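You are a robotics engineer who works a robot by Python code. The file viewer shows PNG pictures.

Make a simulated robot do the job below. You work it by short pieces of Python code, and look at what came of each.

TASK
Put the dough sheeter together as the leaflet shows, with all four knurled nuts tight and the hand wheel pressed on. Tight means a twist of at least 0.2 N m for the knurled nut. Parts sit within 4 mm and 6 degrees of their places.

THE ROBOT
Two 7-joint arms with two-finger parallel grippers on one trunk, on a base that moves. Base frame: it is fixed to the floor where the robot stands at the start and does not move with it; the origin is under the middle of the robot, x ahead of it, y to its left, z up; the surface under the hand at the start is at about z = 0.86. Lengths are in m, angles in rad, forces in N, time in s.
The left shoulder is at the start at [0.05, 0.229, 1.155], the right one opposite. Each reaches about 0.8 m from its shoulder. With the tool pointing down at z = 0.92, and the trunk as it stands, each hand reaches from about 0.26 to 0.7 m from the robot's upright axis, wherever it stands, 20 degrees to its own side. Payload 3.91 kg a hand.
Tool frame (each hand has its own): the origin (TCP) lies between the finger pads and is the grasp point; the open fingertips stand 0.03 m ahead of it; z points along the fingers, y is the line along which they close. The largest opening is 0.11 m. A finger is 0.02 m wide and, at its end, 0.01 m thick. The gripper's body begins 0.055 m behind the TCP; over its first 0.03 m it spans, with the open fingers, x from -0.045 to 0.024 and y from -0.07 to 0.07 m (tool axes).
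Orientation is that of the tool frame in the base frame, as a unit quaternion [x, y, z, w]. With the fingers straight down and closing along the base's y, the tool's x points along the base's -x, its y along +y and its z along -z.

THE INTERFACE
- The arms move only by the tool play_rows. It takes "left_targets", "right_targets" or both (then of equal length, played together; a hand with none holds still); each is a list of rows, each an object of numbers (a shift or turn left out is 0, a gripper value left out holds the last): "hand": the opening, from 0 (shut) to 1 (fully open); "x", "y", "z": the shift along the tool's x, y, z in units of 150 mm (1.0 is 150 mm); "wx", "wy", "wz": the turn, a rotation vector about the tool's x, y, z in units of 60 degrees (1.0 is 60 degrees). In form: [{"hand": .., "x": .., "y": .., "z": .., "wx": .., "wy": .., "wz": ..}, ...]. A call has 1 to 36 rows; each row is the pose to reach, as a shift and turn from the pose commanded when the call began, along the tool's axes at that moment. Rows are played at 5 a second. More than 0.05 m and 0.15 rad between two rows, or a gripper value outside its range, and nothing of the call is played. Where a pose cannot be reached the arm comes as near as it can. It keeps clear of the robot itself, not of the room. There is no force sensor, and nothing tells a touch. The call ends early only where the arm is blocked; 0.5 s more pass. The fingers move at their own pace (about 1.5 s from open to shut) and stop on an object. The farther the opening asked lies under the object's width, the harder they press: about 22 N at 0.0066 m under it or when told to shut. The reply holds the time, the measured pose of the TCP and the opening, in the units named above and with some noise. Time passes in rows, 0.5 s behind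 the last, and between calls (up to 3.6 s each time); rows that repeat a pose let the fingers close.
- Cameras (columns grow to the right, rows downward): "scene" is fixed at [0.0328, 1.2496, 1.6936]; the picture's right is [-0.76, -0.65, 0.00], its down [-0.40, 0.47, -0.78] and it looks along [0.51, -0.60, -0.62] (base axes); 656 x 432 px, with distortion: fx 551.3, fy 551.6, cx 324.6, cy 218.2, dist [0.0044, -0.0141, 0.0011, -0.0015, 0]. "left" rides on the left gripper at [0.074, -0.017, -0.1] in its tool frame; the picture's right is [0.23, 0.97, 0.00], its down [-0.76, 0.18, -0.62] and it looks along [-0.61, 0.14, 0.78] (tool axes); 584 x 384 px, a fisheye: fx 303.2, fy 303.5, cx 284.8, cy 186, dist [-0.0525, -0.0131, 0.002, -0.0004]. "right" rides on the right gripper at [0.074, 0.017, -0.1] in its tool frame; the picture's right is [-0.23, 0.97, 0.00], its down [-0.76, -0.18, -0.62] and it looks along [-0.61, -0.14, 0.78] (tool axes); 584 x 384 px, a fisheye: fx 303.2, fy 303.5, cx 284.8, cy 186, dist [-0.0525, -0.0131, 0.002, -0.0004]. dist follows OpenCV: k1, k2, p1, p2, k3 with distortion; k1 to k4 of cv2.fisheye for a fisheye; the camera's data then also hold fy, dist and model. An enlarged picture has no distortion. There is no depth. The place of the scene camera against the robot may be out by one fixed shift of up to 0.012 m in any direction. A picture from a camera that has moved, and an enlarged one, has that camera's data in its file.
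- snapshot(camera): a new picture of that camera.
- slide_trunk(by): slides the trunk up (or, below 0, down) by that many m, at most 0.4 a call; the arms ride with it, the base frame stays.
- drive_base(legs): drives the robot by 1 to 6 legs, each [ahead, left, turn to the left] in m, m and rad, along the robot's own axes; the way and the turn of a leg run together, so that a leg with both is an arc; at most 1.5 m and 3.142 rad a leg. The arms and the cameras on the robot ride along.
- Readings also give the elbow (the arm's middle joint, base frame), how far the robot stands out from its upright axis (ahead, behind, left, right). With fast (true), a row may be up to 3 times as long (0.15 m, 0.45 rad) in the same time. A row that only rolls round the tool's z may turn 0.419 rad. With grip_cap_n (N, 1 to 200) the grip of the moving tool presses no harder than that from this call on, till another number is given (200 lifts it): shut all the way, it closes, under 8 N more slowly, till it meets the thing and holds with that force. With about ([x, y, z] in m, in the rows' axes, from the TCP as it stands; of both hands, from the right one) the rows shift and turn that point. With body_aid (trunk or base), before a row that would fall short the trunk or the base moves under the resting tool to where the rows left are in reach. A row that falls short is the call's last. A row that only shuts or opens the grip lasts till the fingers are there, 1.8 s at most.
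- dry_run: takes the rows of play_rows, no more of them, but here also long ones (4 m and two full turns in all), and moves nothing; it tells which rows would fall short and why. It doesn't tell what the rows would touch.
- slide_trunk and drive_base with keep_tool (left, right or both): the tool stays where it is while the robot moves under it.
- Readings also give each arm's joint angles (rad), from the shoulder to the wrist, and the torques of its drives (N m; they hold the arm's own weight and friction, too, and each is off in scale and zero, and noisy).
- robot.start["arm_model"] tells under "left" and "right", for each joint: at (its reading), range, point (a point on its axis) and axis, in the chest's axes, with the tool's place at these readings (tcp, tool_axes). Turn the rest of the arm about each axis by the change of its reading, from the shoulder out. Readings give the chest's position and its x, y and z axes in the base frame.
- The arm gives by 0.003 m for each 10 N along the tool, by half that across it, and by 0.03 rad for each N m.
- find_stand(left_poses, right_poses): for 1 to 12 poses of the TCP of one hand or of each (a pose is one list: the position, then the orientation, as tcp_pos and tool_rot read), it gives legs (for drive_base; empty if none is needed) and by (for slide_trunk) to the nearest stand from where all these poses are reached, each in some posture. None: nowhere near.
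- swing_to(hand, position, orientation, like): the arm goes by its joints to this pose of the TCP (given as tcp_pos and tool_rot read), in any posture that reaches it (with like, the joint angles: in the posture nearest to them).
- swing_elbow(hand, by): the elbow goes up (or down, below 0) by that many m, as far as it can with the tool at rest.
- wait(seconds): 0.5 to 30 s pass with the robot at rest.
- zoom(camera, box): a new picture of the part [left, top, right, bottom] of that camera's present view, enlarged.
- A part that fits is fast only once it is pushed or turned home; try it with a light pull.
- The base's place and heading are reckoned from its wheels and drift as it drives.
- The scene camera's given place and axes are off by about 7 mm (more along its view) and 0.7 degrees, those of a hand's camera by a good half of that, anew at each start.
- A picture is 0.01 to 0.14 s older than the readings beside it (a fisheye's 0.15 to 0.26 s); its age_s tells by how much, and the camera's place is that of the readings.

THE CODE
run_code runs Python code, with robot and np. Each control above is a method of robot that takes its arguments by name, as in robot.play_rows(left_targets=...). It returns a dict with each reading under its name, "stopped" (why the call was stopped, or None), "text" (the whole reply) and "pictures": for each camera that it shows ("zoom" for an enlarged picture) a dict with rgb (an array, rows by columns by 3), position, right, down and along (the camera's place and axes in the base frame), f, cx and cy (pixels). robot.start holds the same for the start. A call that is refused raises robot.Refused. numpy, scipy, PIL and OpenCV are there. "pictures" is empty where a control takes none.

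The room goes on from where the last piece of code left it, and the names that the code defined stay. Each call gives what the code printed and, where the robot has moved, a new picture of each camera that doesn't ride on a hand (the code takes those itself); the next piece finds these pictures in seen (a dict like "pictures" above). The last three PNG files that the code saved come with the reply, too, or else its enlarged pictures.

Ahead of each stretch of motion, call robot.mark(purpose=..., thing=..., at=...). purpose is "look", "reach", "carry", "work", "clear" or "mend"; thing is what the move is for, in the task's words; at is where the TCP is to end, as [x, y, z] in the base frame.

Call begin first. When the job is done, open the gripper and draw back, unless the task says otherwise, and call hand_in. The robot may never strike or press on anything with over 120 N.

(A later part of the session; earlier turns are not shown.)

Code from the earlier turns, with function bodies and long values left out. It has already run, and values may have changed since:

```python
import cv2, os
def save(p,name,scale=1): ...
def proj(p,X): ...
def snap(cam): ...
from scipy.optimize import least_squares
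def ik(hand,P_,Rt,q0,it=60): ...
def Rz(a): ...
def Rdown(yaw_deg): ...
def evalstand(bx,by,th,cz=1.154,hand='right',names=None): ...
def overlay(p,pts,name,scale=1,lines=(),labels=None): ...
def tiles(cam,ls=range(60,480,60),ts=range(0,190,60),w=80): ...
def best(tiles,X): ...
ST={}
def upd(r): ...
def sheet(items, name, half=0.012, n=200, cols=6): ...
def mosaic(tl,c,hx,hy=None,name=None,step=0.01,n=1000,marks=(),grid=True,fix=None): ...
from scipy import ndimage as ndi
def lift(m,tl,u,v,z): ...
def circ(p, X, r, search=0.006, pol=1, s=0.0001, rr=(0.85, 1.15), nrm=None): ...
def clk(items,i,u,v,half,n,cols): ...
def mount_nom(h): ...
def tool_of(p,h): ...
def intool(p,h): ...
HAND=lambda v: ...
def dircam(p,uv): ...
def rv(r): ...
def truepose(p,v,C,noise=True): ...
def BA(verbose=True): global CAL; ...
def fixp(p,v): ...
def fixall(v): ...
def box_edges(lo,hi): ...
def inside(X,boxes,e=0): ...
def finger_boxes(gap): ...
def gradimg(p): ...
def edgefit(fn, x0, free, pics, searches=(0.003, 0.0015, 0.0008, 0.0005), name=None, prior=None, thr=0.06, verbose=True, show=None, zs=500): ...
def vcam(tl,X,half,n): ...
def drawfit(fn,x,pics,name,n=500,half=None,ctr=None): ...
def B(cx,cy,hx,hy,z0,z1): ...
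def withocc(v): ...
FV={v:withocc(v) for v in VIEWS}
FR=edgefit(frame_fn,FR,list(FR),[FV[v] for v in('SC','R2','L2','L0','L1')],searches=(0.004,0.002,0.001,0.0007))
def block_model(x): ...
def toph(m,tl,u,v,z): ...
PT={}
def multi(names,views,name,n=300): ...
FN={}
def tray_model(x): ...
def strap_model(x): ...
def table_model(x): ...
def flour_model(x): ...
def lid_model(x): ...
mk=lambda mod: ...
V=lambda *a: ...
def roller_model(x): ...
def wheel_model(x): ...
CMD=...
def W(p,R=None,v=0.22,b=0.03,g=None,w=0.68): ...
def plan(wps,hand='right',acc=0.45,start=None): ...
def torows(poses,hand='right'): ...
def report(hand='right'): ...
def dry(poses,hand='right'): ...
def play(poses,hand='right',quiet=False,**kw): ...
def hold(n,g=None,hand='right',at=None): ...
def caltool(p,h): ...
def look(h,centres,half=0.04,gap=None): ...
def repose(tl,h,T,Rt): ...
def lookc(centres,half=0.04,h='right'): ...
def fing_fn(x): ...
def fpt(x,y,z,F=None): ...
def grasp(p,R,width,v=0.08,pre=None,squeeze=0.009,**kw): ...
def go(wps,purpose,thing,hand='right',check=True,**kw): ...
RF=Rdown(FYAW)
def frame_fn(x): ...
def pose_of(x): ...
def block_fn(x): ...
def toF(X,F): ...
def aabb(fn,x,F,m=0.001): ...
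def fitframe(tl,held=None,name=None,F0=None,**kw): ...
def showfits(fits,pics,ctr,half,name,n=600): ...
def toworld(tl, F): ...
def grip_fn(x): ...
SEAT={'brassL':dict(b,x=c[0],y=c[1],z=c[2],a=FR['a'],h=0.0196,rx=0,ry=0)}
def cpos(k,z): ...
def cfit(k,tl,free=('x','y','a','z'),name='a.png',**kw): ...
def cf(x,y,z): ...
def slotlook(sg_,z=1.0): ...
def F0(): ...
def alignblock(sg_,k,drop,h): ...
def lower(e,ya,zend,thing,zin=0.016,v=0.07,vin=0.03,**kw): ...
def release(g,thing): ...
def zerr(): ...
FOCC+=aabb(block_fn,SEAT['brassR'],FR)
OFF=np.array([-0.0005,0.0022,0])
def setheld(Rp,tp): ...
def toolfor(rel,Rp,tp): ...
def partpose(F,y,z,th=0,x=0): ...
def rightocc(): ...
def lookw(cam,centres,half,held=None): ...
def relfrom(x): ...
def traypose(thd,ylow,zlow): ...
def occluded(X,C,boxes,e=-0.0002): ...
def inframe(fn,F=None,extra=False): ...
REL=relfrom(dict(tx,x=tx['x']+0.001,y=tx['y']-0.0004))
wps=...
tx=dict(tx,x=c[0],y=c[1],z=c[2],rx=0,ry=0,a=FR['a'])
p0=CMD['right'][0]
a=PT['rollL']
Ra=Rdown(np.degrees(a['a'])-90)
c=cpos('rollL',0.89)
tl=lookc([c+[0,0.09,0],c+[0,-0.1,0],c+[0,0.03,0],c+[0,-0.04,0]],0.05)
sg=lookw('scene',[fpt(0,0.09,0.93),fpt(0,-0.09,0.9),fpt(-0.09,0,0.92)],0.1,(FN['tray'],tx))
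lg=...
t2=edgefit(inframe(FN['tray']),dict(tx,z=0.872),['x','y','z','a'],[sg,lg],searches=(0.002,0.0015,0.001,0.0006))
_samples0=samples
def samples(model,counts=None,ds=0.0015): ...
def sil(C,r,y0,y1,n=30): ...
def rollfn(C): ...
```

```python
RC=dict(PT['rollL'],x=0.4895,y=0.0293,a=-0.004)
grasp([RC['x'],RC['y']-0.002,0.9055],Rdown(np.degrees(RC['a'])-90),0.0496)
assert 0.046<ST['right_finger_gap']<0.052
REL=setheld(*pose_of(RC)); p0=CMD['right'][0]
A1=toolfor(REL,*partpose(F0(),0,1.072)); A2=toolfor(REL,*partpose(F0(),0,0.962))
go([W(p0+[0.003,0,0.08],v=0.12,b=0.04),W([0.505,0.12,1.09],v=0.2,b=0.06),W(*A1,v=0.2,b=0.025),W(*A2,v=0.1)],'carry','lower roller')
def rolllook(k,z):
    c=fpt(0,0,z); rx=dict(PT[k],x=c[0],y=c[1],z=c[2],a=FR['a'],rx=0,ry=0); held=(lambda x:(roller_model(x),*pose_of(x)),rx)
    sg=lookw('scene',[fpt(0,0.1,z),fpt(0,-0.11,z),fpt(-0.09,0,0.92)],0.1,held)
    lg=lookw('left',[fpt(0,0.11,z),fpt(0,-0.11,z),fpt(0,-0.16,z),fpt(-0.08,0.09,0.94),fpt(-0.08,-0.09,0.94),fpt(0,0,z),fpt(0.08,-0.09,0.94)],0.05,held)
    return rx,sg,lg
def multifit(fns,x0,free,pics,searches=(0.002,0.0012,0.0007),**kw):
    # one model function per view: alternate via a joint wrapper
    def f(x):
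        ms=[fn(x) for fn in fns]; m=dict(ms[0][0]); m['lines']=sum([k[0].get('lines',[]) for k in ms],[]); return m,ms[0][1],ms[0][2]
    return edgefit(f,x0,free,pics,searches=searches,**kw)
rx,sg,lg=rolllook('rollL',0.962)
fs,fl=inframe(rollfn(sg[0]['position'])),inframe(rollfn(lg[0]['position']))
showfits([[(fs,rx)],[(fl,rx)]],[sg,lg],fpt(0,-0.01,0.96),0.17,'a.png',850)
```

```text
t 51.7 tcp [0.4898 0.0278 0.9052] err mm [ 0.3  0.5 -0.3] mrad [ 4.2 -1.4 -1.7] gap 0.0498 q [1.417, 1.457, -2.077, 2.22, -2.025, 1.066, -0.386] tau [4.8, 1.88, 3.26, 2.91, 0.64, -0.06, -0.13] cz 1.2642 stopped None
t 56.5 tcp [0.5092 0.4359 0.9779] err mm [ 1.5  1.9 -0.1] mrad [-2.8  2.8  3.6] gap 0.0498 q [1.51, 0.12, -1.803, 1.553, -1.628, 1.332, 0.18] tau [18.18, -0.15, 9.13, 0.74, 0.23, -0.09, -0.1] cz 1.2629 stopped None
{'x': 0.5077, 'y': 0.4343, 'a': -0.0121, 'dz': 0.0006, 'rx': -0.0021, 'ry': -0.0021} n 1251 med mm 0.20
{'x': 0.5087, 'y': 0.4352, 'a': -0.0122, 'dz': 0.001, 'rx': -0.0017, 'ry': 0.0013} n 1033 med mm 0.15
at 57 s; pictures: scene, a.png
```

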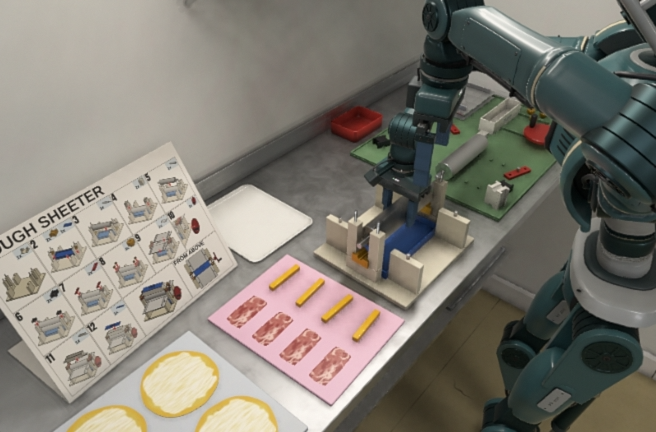

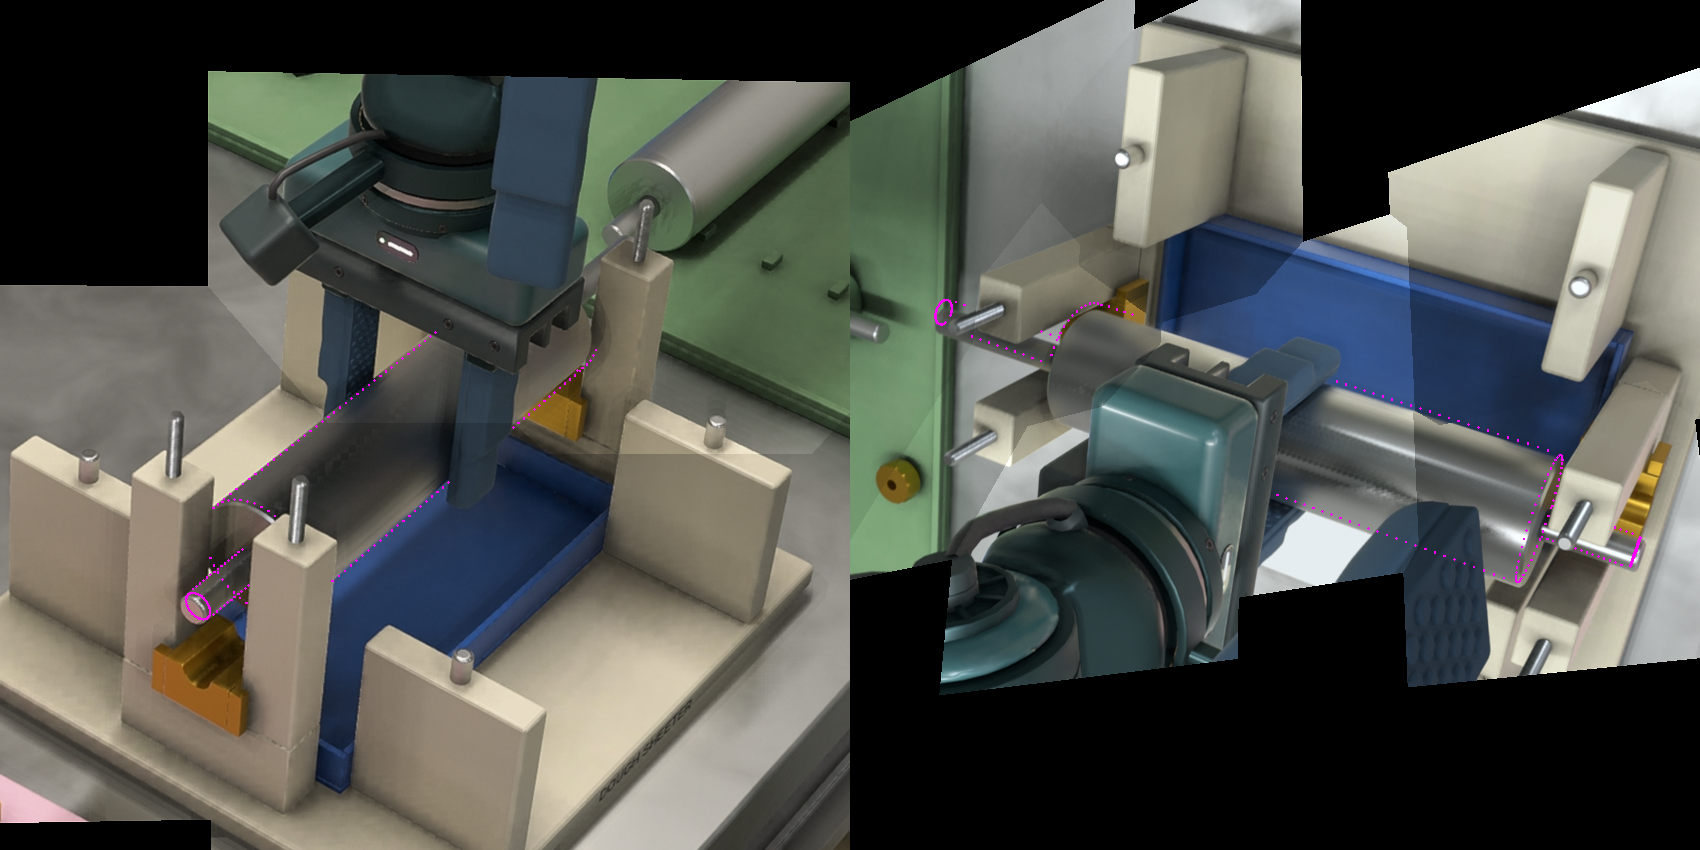

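```python
def match(fn,x,tl,sr,thr):
    m,R,t=fn(x); Pm,Tm,ok,cn=samples(m); X=Pm@R.T+t; M=[]
    C=tl[0]['position']; k=ok&~occluded(Pm,R.T@(C-t),m['boxes']+m.get('occ',[]))
    if 'occ' in tl[0]:
        T,Rt,gap=tl[0]['occ']; k&=~occluded((X-T)@Rt,Rt.T@(C-T),finger_boxes(gap),0.0005)
    mg=[]
    for p in tl:
        uv=proj(p,X); H,W_=p['rgb'].shape[:2]; mg.append(np.minimum(np.minimum(uv[:,0],W_-uv[:,0]),np.minimum(uv[:,1],H-uv[:,1]))*((X-C)@p['along']>0))
    mg=np.array(mg); w=np.where(mg>15,np.array([p['f'] for p in tl])[:,None]+mg,mg).argmax(0); k&=mg.max(0)>12
    for j,p in enumerate(tl):
        idx=np.where(k&(w==j))[0]
        if not len(idx): continue
        uv=proj(p,X[idx]); tv=proj(p,X[idx]+1e-4*Tm[idx]@R.T)-uv; nv=np.c_[-tv[:,1],tv[:,0]]; nv/=np.linalg.norm(nv,axis=1)[:,None]+1e-12
        mmpx=((X[idx]-C)@p['along'])/p['f']; rg=max(2.0,sr/np.median(mmpx)); tt=np.arange(-rg,rg+.01,0.25)
        U=(uv[:,0,None]+tt*nv[:,0,None]).astype(np.float32); V_=(uv[:,1,None]+tt*nv[:,1,None]).astype(np.float32)
        gx,gy=gradimg(p); ax=cv2.remap(gx,U,V_,cv2.INTER_LINEAR); ay=cv2.remap(gy,U,V_,cv2.INTER_LINEAR)
        g=np.linalg.norm(ax*nv[:,0,None,None]+ay*nv[:,1,None,None],axis=2); g=ndi.gaussian_filter1d(g,2,axis=1)
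        pk=np.zeros_like(g,bool); pk[:,1:-1]=(g[:,1:-1]>=g[:,:-2])&(g[:,1:-1]>=g[:,2:])
        s=np.where(pk,np.sqrt(g)*np.exp(-0.5*(tt/rg)**2),0); b=s.argmax(1); gb=g[np.arange(len(b)),b]; good=(s.max(1)>0)&(gb>thr)
        if good.any(): M.append((p,idx[good],(uv+tt[b][:,None]*nv)[good],nv[good],mmpx[good],np.sqrt(np.clip(gb[good]/0.3,0,1))))
    return cn,M
def edgefit(fn,x0,free,pics,searches=(0.003,0.0015,0.0008,0.0005),name=None,prior=None,thr=0.06,verbose=True,show=None,zs=500):
    x=dict(x0); fns=fn if isinstance(fn,list) else [fn]*len(pics)
    for sr in searches:
        MM=[match(f,x,tl,sr,thr) for f,tl in zip(fns,pics)]
        def res(v,raw=False):
            y=dict(x); y.update(zip(free,v)); r=[]
            for f,(cn,M) in zip(fns,MM):
                m,R,t=f(y); Pm,_=samples(m,cn); X=Pm@R.T+t; r+=[((proj(p,X[i])-uv)*nv).sum(1)*mm*w for p,i,uv,nv,mm,w in M]
            r=np.concatenate(r)
            if raw: return r
            return np.r_[r,np.repeat([(y[k]-x0[k])/s*0.00016 for k,s in (prior or {}).items()],10)]
        s=least_squares(res,[x[k] for k in free],x_scale=0.001,loss='cauchy',f_scale=max(sr/4,0.00015)); x.update(zip(free,s.x))
    r=res(s.x,True)
    if verbose: print({k:round(float(x[k]),4) for k in free},'n',len(r),'med mm %.2f'%(np.median(abs(r))*1e3))
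    if name: drawfit(fns[0],x,show or pics,name,zs)
    return x
r2=edgefit([fs,fl],rx,['x','y','z','a','rx'],[sg,lg],searches=(0.003,0.002,0.001,0.0006),thr=0.04)
print([round(float(r2[k]-rx[k])*1e3,1) for k in('x','y','z','a','rx')])
showfits([[(fs,r2)],[(fl,r2)]],[sg,lg],fpt(0,0.11,0.96),0.04,'a.png',650); showfits([[(fs,r2)],[(fl,r2)]],[sg,lg],fpt(0,-0.125,0.96),0.055,'b.png',650)
```

```text
{'x': 0.509, 'y': 0.4355, 'z': 0.9627, 'a': -0.0098, 'rx': -0.0072} n 252 med mm 0.15
[0.8, 1.7, 0.7, 2.3, -7.2]
at 57 s; pictures: a.png, b.png
```

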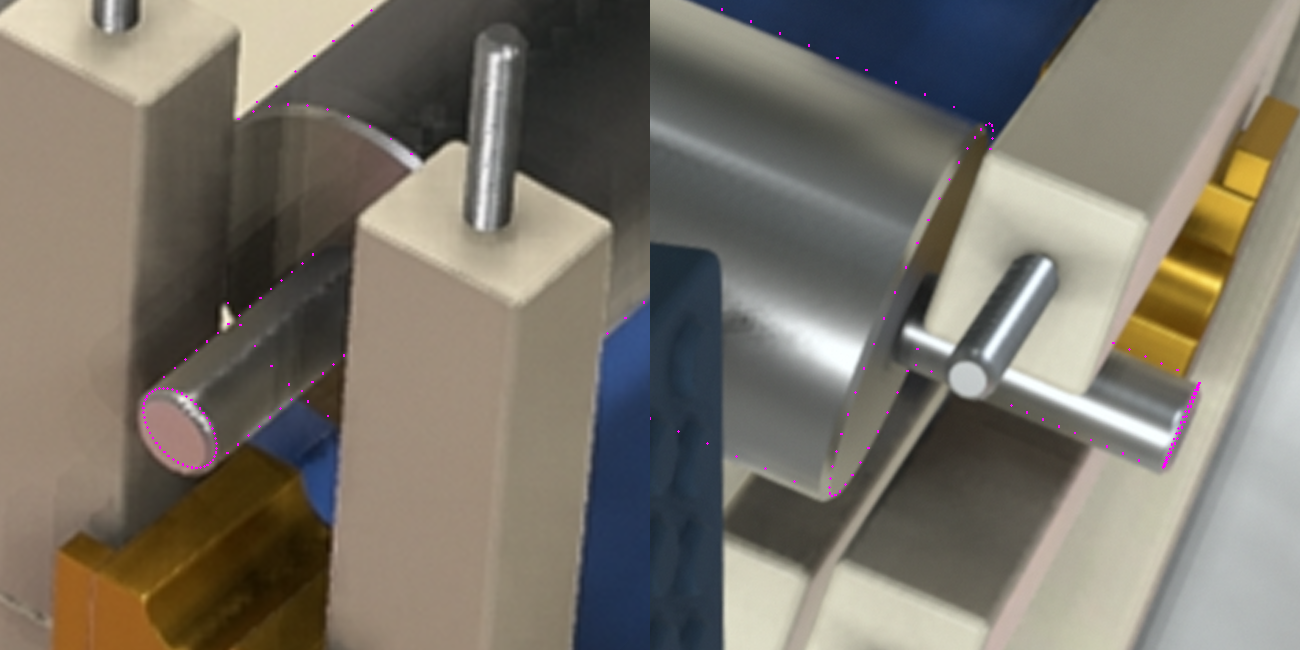

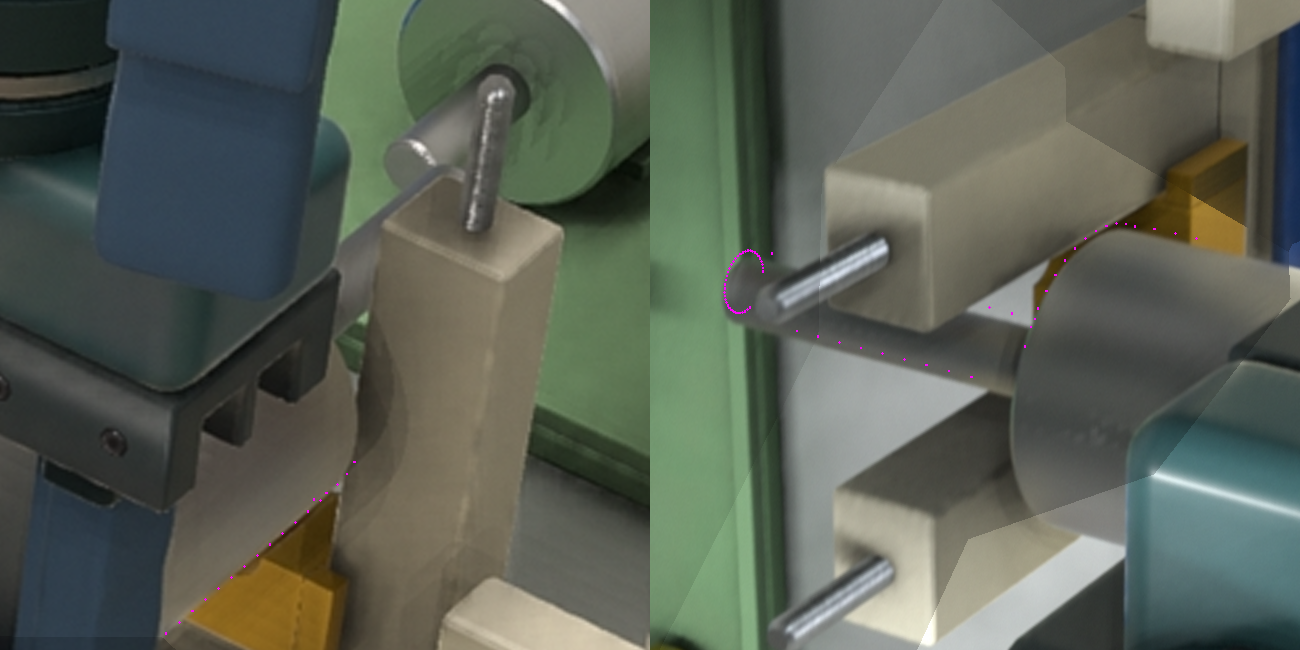

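```python
r2=edgefit([fs,fl],dict(r2,a=-0.003,x=0.51),['x','y','z','a','rx'],[sg,lg],searches=(0.0015,0.001,0.0006),thr=0.03)
print([round(float(r2[k]-rx[k])*1e3,1) for k in('x','y','z','a','rx')])
showfits([[(fs,r2)],[(fl,r2)]],[sg,lg],fpt(0,0.11,0.96),0.04,'a.png',550); showfits([[(fl,r2)]],[lg],fpt(0,-0.125,0.96),0.055,'b.png',550)
```

```text
{'x': 0.5103, 'y': 0.4351, 'z': 0.9616, 'a': -0.0084, 'rx': -0.0156} n 299 med mm 0.20
[2.1, 1.3, -0.4, 3.7, -15.6]
at 57 s; pictures: a.png, b.png
```

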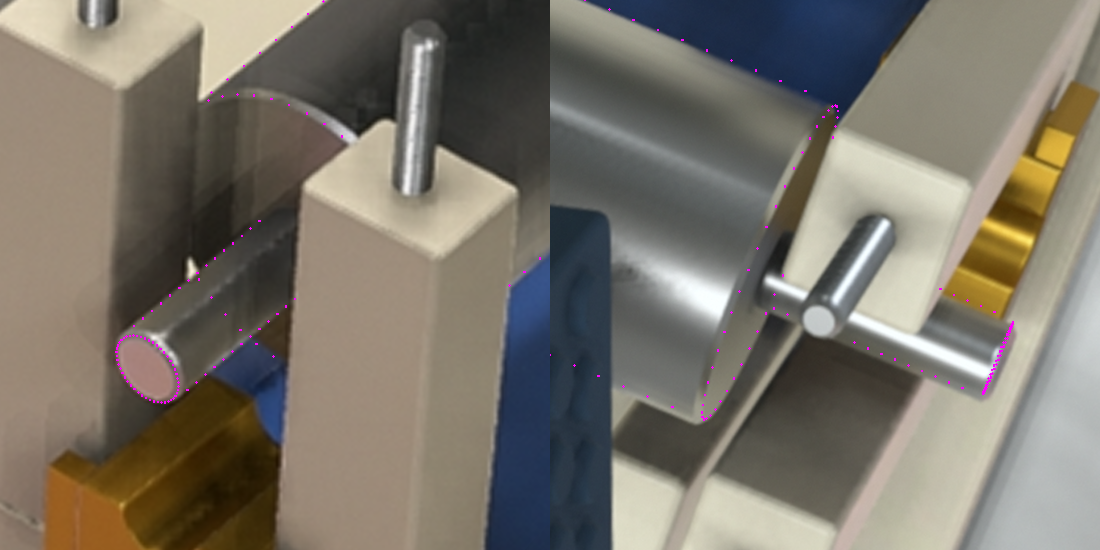

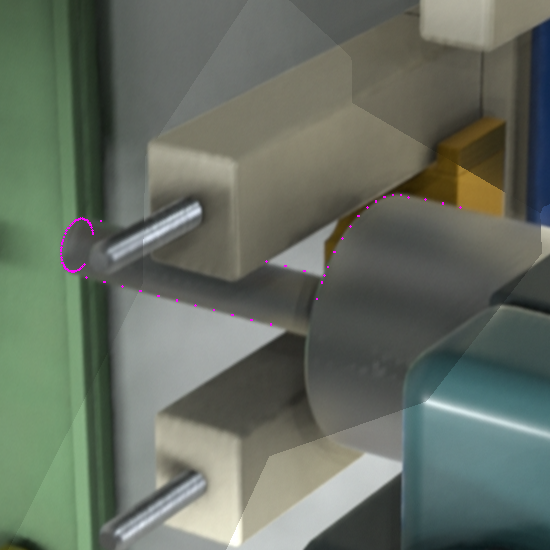

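```python
REL=relfrom(dict(r2,x=r2['x']-0.0002,rx=-0.013))
go([W(*toolfor(REL,*partpose(F0(),-0.0004,0.957)),v=0.02,b=0.002),W(*toolfor(REL,*partpose(F0(),-0.0004,0.944)),v=0.025,b=0),W(*toolfor(REL,*partpose(F0(),-0.0004,0.9255)),v=0.035)],'carry','lower roller')
rx,sg,lg=rolllook('rollL',0.9258)
fs,fl=inframe(rollfn(sg[0]['position'])),inframe(rollfn(lg[0]['position']))
r2=edgefit([fs,fl],rx,['x','y','z','a','rx'],[sg,lg],searches=(0.002,0.001,0.0006),thr=0.04)
print([round(float(r2[k]-rx[k])*1e3,1) for k in('x','y','z','a','rx')])
showfits([[(fs,r2)],[(fl,r2)]],[sg,lg],fpt(0,0.11,0.926),0.04,'a.png',550); showfits([[(fl,r2)]],[lg],fpt(0,-0.125,0.926),0.055,'b.png',550)
```

```text
t 58.3 tcp [0.5072 0.4323 0.9421] err mm [1.4 0.2 0.3] mrad [-4.5 -0.  -1.2] gap 0.0498 q [1.452, 0.117, -1.855, 1.532, -1.682, 1.262, 0.19] tau [17.16, 0.04, 8.17, 1.36, 0.23, -0.27, -0.04] cz 1.2653 stopped None
{'x': 0.5077, 'y': 0.4343, 'a': -0.0118, 'dz': 0.0005, 'rx': -0.0017, 'ry': -0.0017} n 1196 med mm 0.17
{'x': 0.5086, 'y': 0.4349, 'a': -0.0123, 'dz': 0.0012, 'rx': -0.0008, 'ry': 0.0003} n 1040 med mm 0.13
{'x': 0.5081, 'y': 0.4332, 'z': 0.9262, 'a': -0.0178, 'rx': -0.0001} n 263 med mm 0.18
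[-0.1, -0.6, 0.4, -5.7, -0.1]
at 58 s; pictures: scene, a.png, b.png
```

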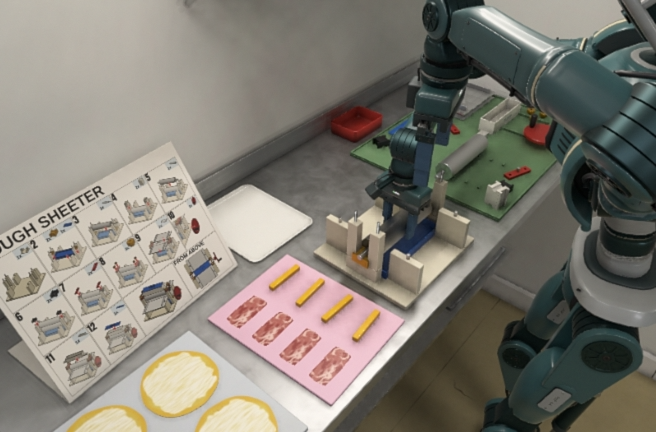

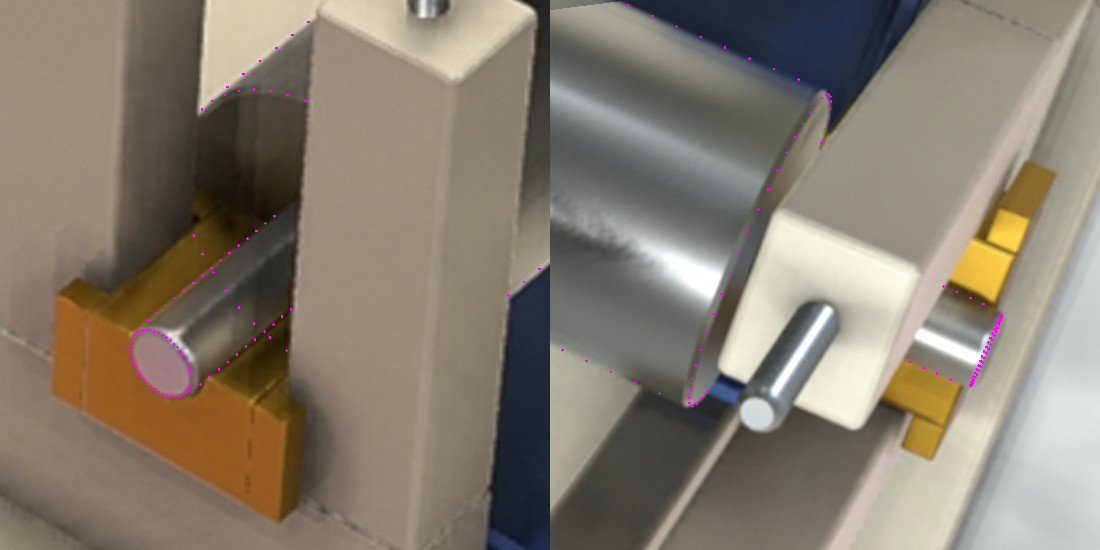

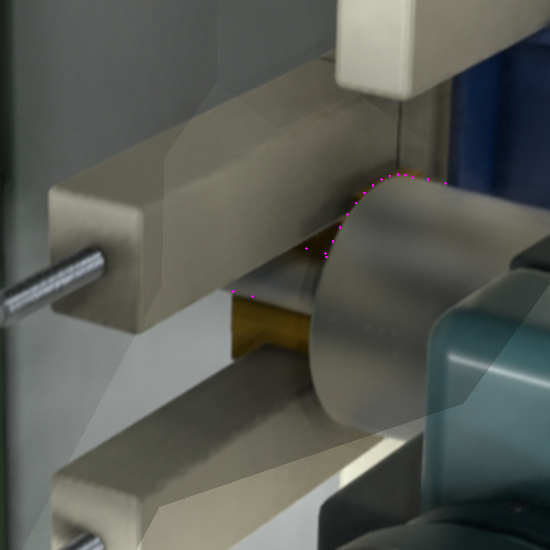

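```python
SEAT['rollL']=dict(r2,a=FR['a']); FOCC+=[B(0,0,.0175,.101,.9085,.9437),B(0,0,.023,.101,.9165,.9357),B(0,0,.0095,.101,.903,.9492),B(0,-0.018,.006,.155,.92,.932),B(0,0,.048,.105,.87,.891)]
a=PT['whiteA']; Ra=Rdown(np.degrees(a['a'])); u=Rz(a['a'])@[1,0,0]
p0=CMD['right'][0]
wps=[W([p0[0],p0[1],1.095],v=0.2,b=0.035),W([0.51,0.26,1.09],Rdown(-40),g=0.05,b=0.05),W(cpos('whiteA',1.0)+u*0.065,Ra,g=0.042,b=0.03),W(cpos('whiteA',0.957)+u*0.028,v=0.12)]
release(0.06,'lower roller')
go(wps,'reach','white spacer block')
tl=lookc([cpos('whiteA',0.90)],0.05); x=cfit('whiteA',tl)
```

```text
t 59.1 tcp [0.5055 0.433  0.9419] err mm [-0.3  0.9  0.1] mrad [-1.7 -0.   0.2] gap 0.0597 q [1.45, 0.117, -1.855, 1.532, -1.688, 1.258, 0.192] tau [13.33, 0.53, 5.29, 0.88, 0.18, -0.14, -0.09] cz 1.266 stopped None
t 63.6 tcp [0.4358 0.1318 0.9576] err mm [-0.8  1.   0.6] mrad [-2.   0.3 -0.1] gap 0.0419 q [1.426, 1.176, -1.957, 2.477, -2.026, 1.306, -1.206] tau [6.61, 1.9, 3.32, 2.63, 0.19, -0.14, -0.06] cz 1.2626 stopped None
{'x': 0.4109, 'y': 0.1391, 'a': -0.2619, 'z': 0.865} n 322 med mm 0.07
shift mm [1.3 0.9 0.  6.8]
at 64 s; pictures: scene, a.png
```

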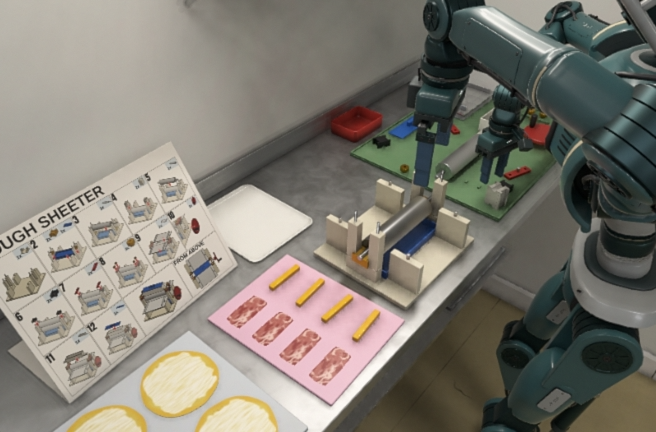

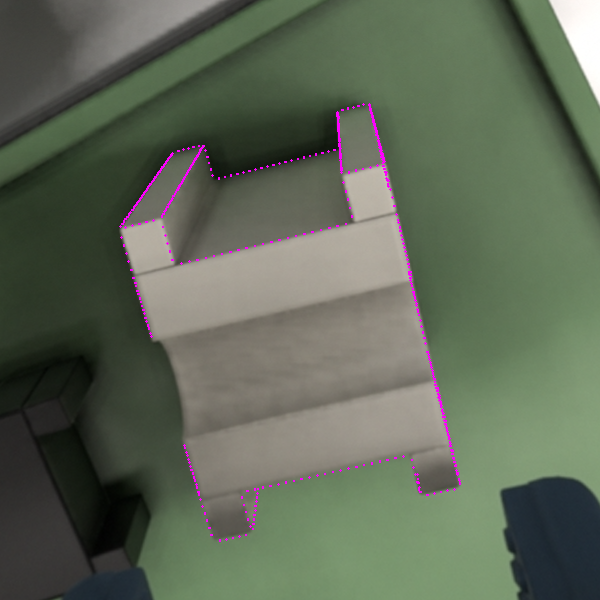

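```python
u=Rz(x['a'])@[1,0,0]; Ra=Rdown(np.degrees(x['a'])); gp=np.array([x['x'],x['y'],0.928])+u*0.002
pre=[W(gp+u*0.012+[0,0,0.016],Ra,v=0.08,b=0.008)]
print(dry(plan(pre+[W(gp,Ra,v=0.08)]))['text'])
robot.mark(purpose='reach',thing='white spacer block',at=[float(k) for k in gp])
grasp(gp,Ra,0.032,pre=pre)
assert 0.030<ST['right_finger_gap']<0.033
REL=setheld(Rz(x['a']),[x['x'],x['y'],0.865])
A1=toolfor(REL,*partpose(F0(),FR['py'],1.052)); A2=toolfor(REL,*partpose(F0(),FR['py'],1.005))
go([W(gp+u*0.002+[0,0,0.006],v=0.05,b=0.003),W(gp+[0.03,0.005,0.045],v=0.12,b=0.02),W([0.485,0.22,1.105],RF,b=0.05),W(*A1,b=0.022),W(*A2,v=0.1)],'carry','white spacer block')
def alignblock(sg_,k,h):
    p0,R0_,_=CMD['right']; tp=p0+R0_@REL[1]; tl=slotlook(sg_,tp[2]+h*0.5)
    if h>0.03: tl+=lookc([tp+[-0.02,0,0.003]],0.03)
    hb=edgefit(block_fn,dict(PT[k],x=tp[0],y=tp[1],z=tp[2],a=FR['a'],h=h,rx=0,ry=0),['x','y','z','a']+(['rx','ry'] if h>0.03 else []),[tl],prior=dict(z=.0005,rx=0.004,ry=0.004),searches=(0.0015,0.001,0.0005,0.0004),thr=0.03)
    F=fitframe(tl,(block_fn,hb),F0=F0())
    e=toF([hb['x'],hb['y'],hb['z']],F)-[0,sg_*FR['py'],0]; print('block in frame',e,'yaw',hb['a']-F['a'])
    tw=toworld(tl,F); sg=look('scene',[fpt(0,sg_*FR['py'],1.01)],0.1)
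    for t_ in sg: t_['occ']=tw[0]['occ']
    c=fpt(e[0],e[1]+sg_*FR['py'],e[2]); hw=dict(hb,x=c[0],y=c[1],z=c[2],a=hb['a']-F['a']+FR['a'])
    showfits([(block_fn,hw),(frame_fn,FR)],[tw,sg],fpt(0,sg_*FR['py'],e[2]+h*0.4),0.025+h*0.45,'a.png',650)
    return e,hb['a']-F['a']
e,ya=alignblock(1,'whiteA',0.0528)
```

```text
every row is in reach
t 65.3 tcp [0.4127 0.1392 0.9287] err mm [-0.2  0.6  0.7] mrad [-2.   0.3 -0.9] gap 0.0318 q [1.318, 1.103, -2.004, 2.475, -2.18, 1.279, -1.094] tau [6.89, 2.24, 2.98, 3.39, 0.21, -0.12, -0.07] cz 1.2626 stopped None
t 69.3 tcp [0.5103 0.5552 1.0681] err mm [-0.8  0.7  0.1] mrad [0.  2.  2.1] gap 0.0317 q [1.623, -0.274, -1.67, 0.997, -1.464, 1.504, -1.573] tau [14.52, 1.49, 4.75, 0.06, 0.19, -0.17, -0.08] cz 1.2635 stopped None
{'x': 0.5088, 'y': 0.5541, 'z': 1.0051, 'a': -0.0141, 'rx': -0.0021, 'ry': 0.0062} n 264 med mm 0.06
{'x': 0.5097, 'y': 0.435, 'a': -0.0121, 'dz': -0.0009, 'rx': 0.0004, 'ry': 0.0001} n 1231 med mm 0.16
block in frame [-0.0023  0.0006  1.006 ] yaw -0.0020143591476103895
at 69 s; pictures: scene, a.png
```

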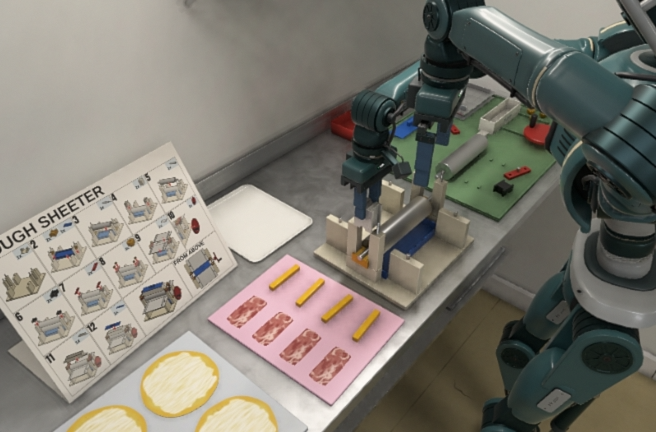

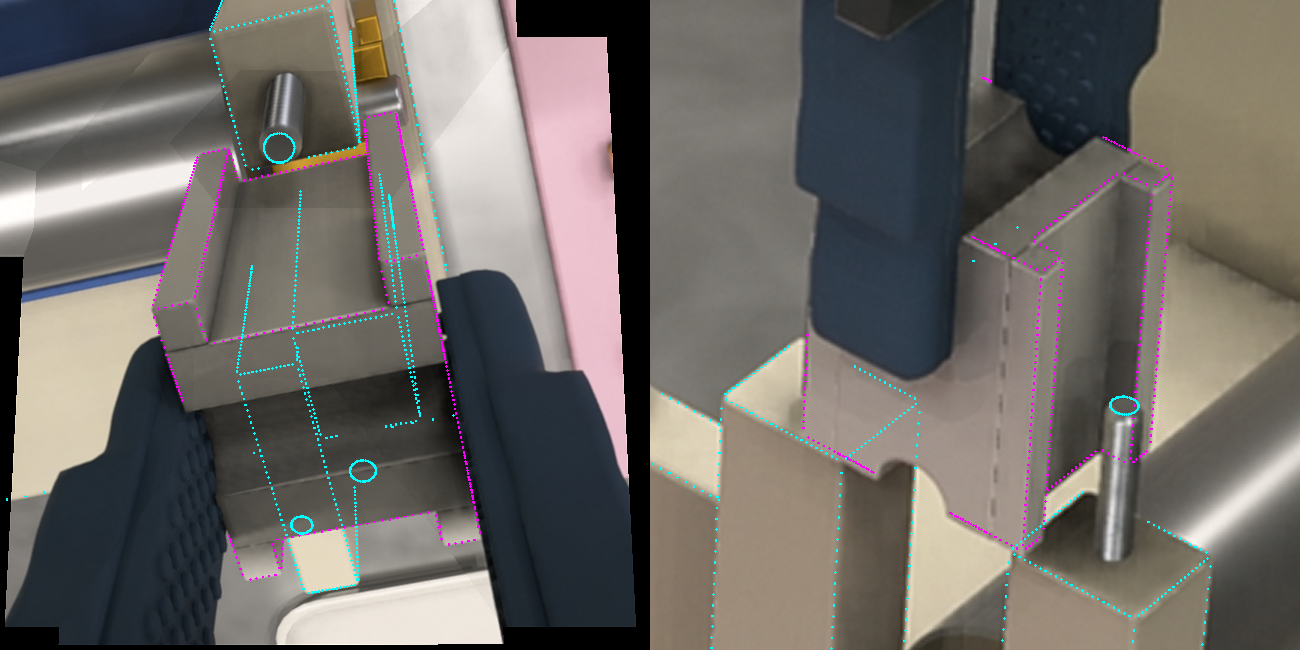

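```python
def seatcheck(key,sg_,z,h,k):
    c=fpt(0,sg_*FR['py'],z); SEAT[key]=dict(PT[k],x=c[0],y=c[1],z=z,a=FR['a'],h=h,rx=0,ry=0)
    sg=look('scene',[fpt(0,sg_*FR['py'],z+h/2)],0.1); lg=look('left',[fpt(0,sg_*FR['py'],z+h/2)],0.06)
    showfits([(inframe(block_fn),SEAT[key])],[sg,lg],fpt(0,sg_*FR['py'],z+h/2),0.05,'a.png',550)
e[0]+=0.0003
lower(e,ya,CMD['right'][0][2]-(e[2]-0.9256),'white spacer block')
seatcheck('whiteL',1,0.9258,0.0528,'whiteA')
```

```text
t 71.5 tcp [0.5119 0.5552 0.9907] err mm [-1.2  1.4  3.1] mrad [-2.   0.   0.1] gap 0.0317 q [1.485, -0.297, -1.763, 0.937, -1.538, 1.389, -1.597] tau [12.42, 0.44, 3.17, -0.09, 0.16, -0.18, -0.14] cz 1.2614 stopped None
at 71 s; pictures: scene, a.png
```

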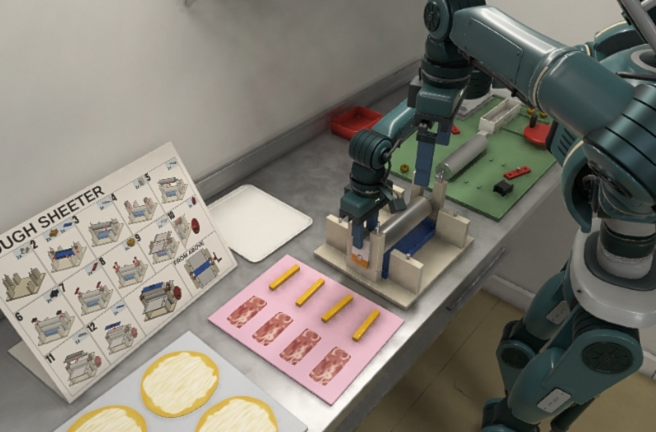

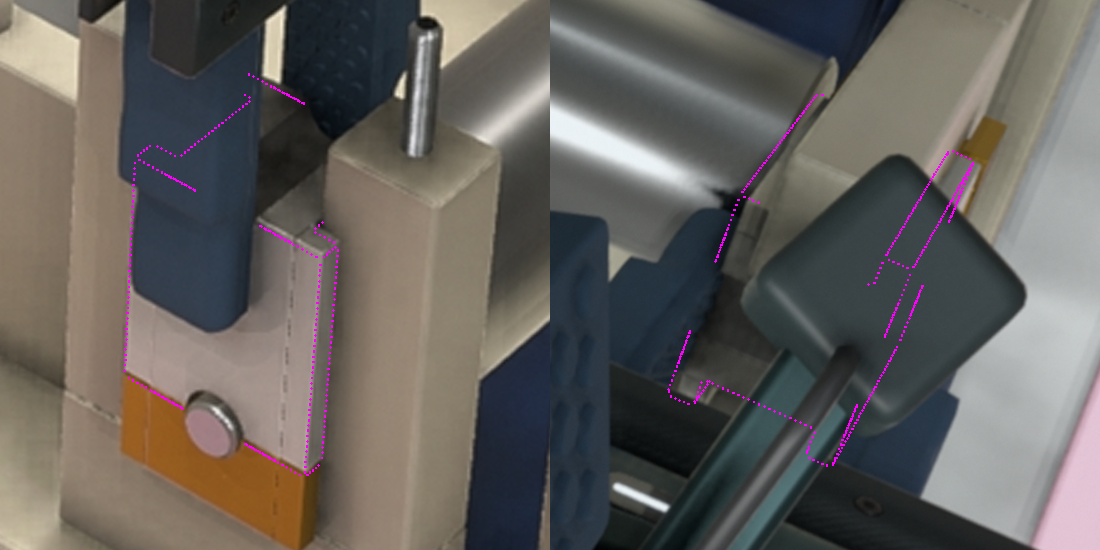

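```python
FOCC+=aabb(block_fn,SEAT['whiteL'],FR)
mosaic(FV['R1'],[0.47,-0.38,0.86],0.15,0.1,'a.png',0.01,900)
mosaic(FV['SC2'],[0.47,-0.38,0.86],0.15,0.1,'b.png',0.01,900)
def ikw(P_,Rt,q0=None,hand='right'):
    Rb=np.array(ST['chest axes']).T; c=np.array(ST['chest position']); q,e,pts=ik(hand,Rb.T@(np.array(P_)-c),Rb.T@Rt,q0 or ST[hand+'_joint angles']); return np.round(q,2),round(e,4),np.round(Rb@pts[3]+c,3)
for z in (0.928,0.96,1.02): print(ikw(cpos('whiteB',z),Rdown(-24.5),[1.5,2.1,-2,1.6,-1.6,1.1,-2.5]))
```

```text
(array([ 1.51,  2.09, -2.03,  1.44, -1.47,  1.07, -3.  ]), np.float64(0.0298), array([ 0.185, -0.235,  1.26 ]))
(array([ 1.46,  2.13, -1.91,  1.49, -1.47,  1.15, -3.  ]), np.float64(0.0276), array([ 0.174, -0.233,  1.271]))
(array([ 1.41,  2.19, -1.7 ,  1.54, -1.47,  1.31, -3.  ]), np.float64(0.0258), array([ 0.159, -0.229,  1.284]))
at 71 s; pictures: a.png, b.png
```

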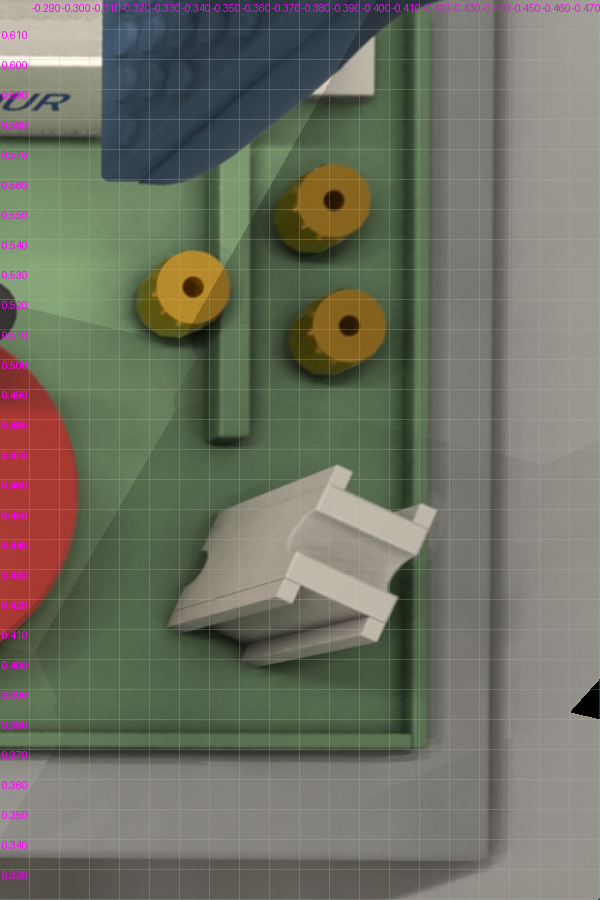

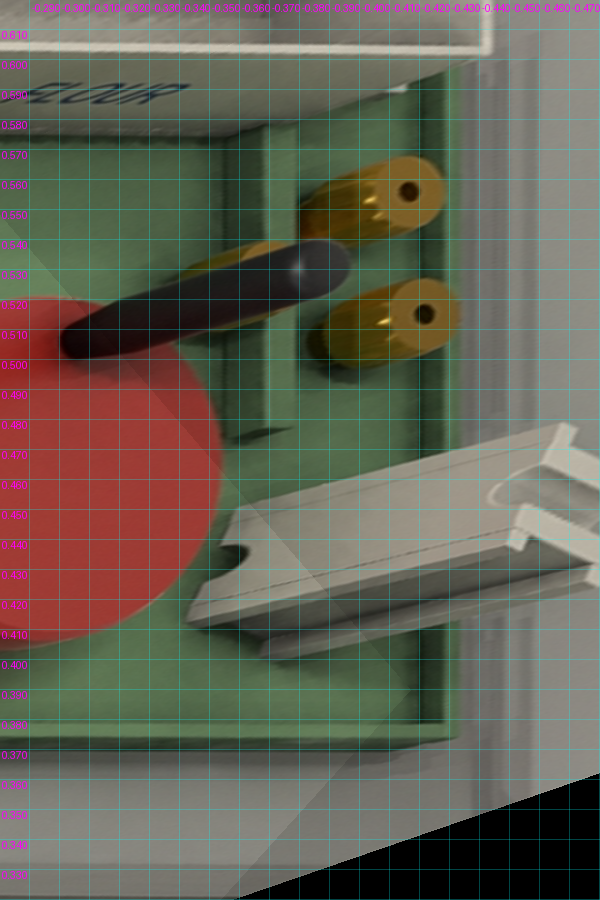

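```python
p0=CMD['right'][0]
def toB(yaw): return [W([p0[0],p0[1],1.10],v=0.18,b=0.03),W([0.53,0.25,1.10],Rdown(-15),g=0.044,b=0.1),W([0.51,-0.05,1.06],Rdown(-30),b=0.1),W(cpos('whiteB',1.01)+[0,0.01,0],Rdown(yaw),b=0.035),W(cpos('whiteB',0.965),v=0.12)]
for yaw in(-24.5,-30):
    ps=plan(toB(yaw),start=(p0,CMD['right'][1],0.04)); ps+=[(cpos('whiteB',0.93),Rdown(yaw),0.044)]; print(len(ps),dry(ps)['text'])
```

```text
29 right hand would fall short: row 26, 27, 28, 29 (row 26: joint 7 at its end (1 is at the shoulder); short by 0.013 m and 0.0 rad; another posture of the arm reaches the last pose; with body_aid the robot looks for a place from which the rows are in reach)
29 every row is in reach
at 71 s; pictures: scene
```

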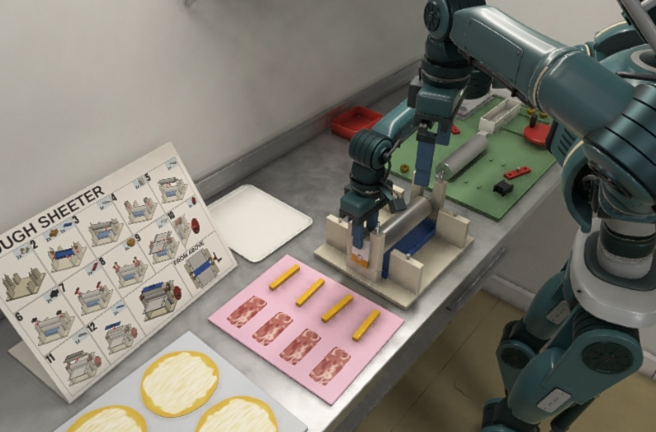

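```python
release(0.04,'white spacer block')
go(toB(-30.5),'reach','white spacer block')
tl=lookc([cpos('whiteB',0.90),cpos('whiteB',0.87)],0.05); PT['whiteB']['y']+=0.002; x=cfit('whiteB',tl,searches=(0.004,0.002,0.001,0.0005))
```

```text
t 72.0 tcp [0.5145 0.5544 0.9873] err mm [ 1.4  0.6 -0.3] mrad [-2.   2.   0.1] gap 0.0396 q [1.482, -0.298, -1.766, 0.932, -1.538, 1.386, -1.602] tau [14.06, -0.34, 4.25, 0.45, 0.2, -0.19, -0.06] cz 1.2621 stopped None
t 78.0 tcp [ 0.4221 -0.3529  0.9645] err mm [ 0.   0.5 -0.5] mrad [-2.5 -1.4  4. ] gap 0.0434 q [1.754, 2.194, -1.944, 1.491, -1.663, 1.34, -2.993] tau [-2.13, -2.29, 5.26, 0.64, 0.13, -0.18, -0.04] cz 1.2633 stopped None
{'x': 0.4238, 'y': -0.3509, 'a': -0.4281, 'z': 0.8638} n 328 med mm 0.09
shift mm [ 1.7  0.6 -1.2 -1.1]
at 78 s; pictures: scene, a.png
```

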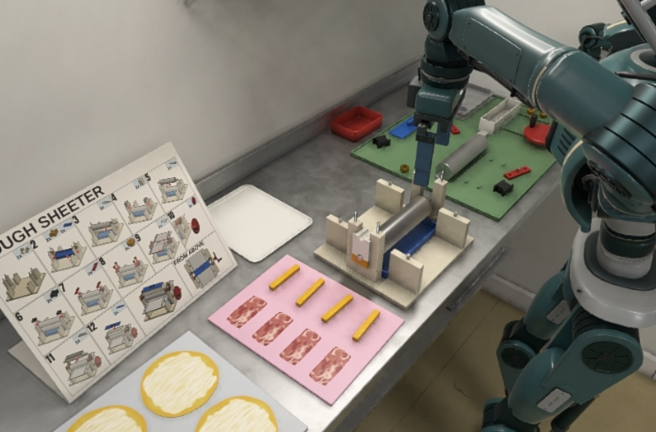

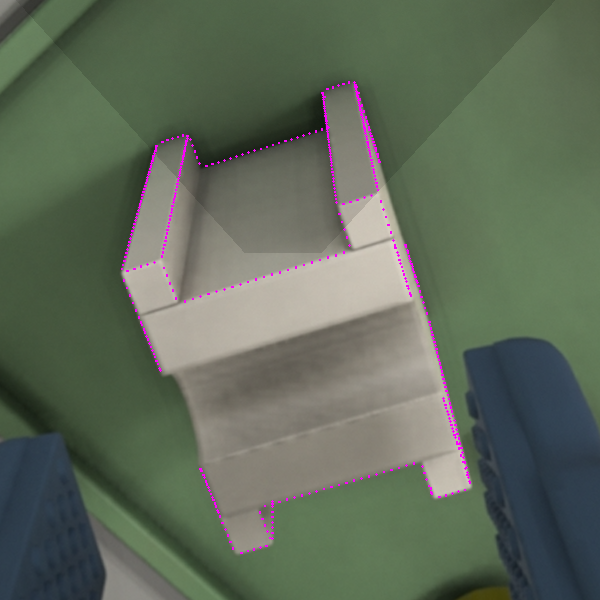

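```python
Ra=Rdown(-31); gp=np.array([x['x'],x['y'],0.928])
print(dry(plan([W(gp,Ra,v=0.08)]))['text'])
grasp(gp,Ra,0.032)
assert 0.030<ST['right_finger_gap']<0.033
REL=setheld(Rz(np.radians(-31)),[x['x'],x['y'],0.864])
A1=toolfor(REL,*partpose(F0(),-FR['py'],1.052)); A2=toolfor(REL,*partpose(F0(),-FR['py'],1.005))
go([W(gp+[0,0.003,0.09],Rdown(-33),v=0.15,b=0.04),W([0.50,-0.1,1.075],Rdown(-30),b=0.1),W([0.52,0.17,1.115],Rdown(-8),b=0.07),W(*A1,b=0.022),W(*A2,v=0.1)],'carry','white spacer block')
e,ya=alignblock(-1,'whiteB',0.0528)
```

```text
every row is in reach
t 80.0 tcp [ 0.4241 -0.3486  0.9286] err mm [0.3 2.3 0.6] mrad [-3.3  3.   6.4] gap 0.032 q [1.812, 2.168, -2.084, 1.445, -1.674, 1.246, -2.981] tau [-2.74, -2.86, 4.16, 0.52, 0.21, -0.18, -0.03] cz 1.2633 stopped None
t 85.0 tcp [0.5057 0.3185 1.0693] err mm [-0.6  0.9  0.3] mrad [-4.   0.  -1.9] gap 0.032 q [1.634, 0.522, -1.663, 1.991, -1.546, 1.494, -1.363] tau [12.23, 0.04, 5.48, -0.08, 0.13, -0.23, -0.08] cz 1.265 stopped None
{'x': 0.5046, 'y': 0.3174, 'z': 1.0061, 'a': -0.0136, 'rx': 0.0002, 'ry': -0.0011} n 254 med mm 0.11
{'x': 0.5084, 'y': 0.4353, 'a': -0.009, 'dz': -0.0003, 'rx': -0.0043, 'ry': -0.0} n 1020 med mm 0.17
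block in frame [-0.0027  0.0005  1.0059] yaw -0.0045891348292522414
at 85 s; pictures: scene, a.png
```

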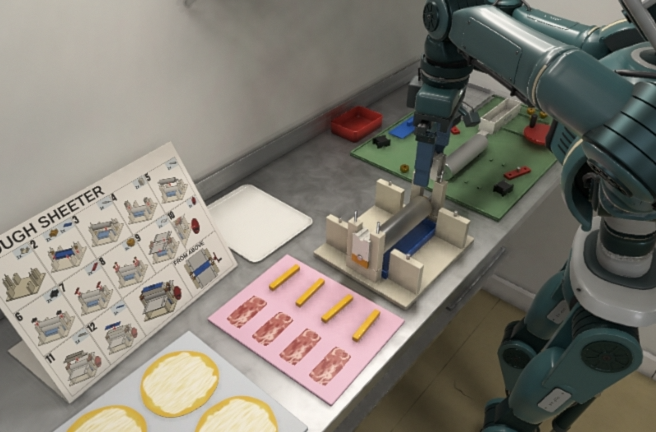

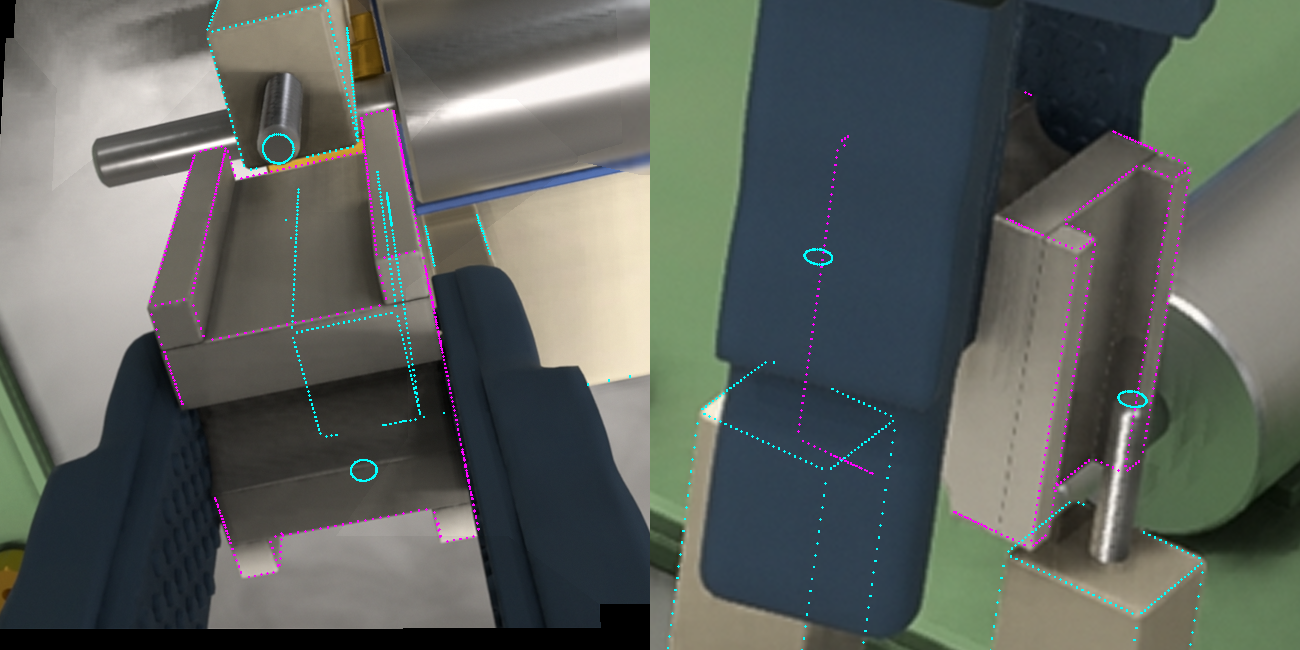

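```python
e[0]+=0.0002; e[1]+=0.0002
lower(e,ya*0.6,CMD['right'][0][2]-(e[2]-0.9262),'white spacer block')
seatcheck('whiteR',-1,0.9258,0.0528,'whiteB')
tl=lookc([fpt(0,-FR['py'],0.95)],0.05); showfits([(inframe(block_fn,F0()),dict(SEAT['whiteR'],x=SEAT['whiteR']['x']+OFF[0],y=SEAT['whiteR']['y']+OFF[1]))],[tl],fpt(0,-FR['py'],0.95),0.045,'b.png',550)
```

```text
t 87.2 tcp [0.5079 0.3198 0.9909] err mm [-0.8  2.9  1.6] mrad [ 0.   0.  -0.7] gap 0.032 q [1.506, 0.506, -1.78, 1.946, -1.712, 1.368, -1.377] tau [10.8, 1.05, 3.51, 0.57, 0.07, 0.2, -0.15] cz 1.2651 stopped None
at 87 s; pictures: scene, a.png, b.png
```

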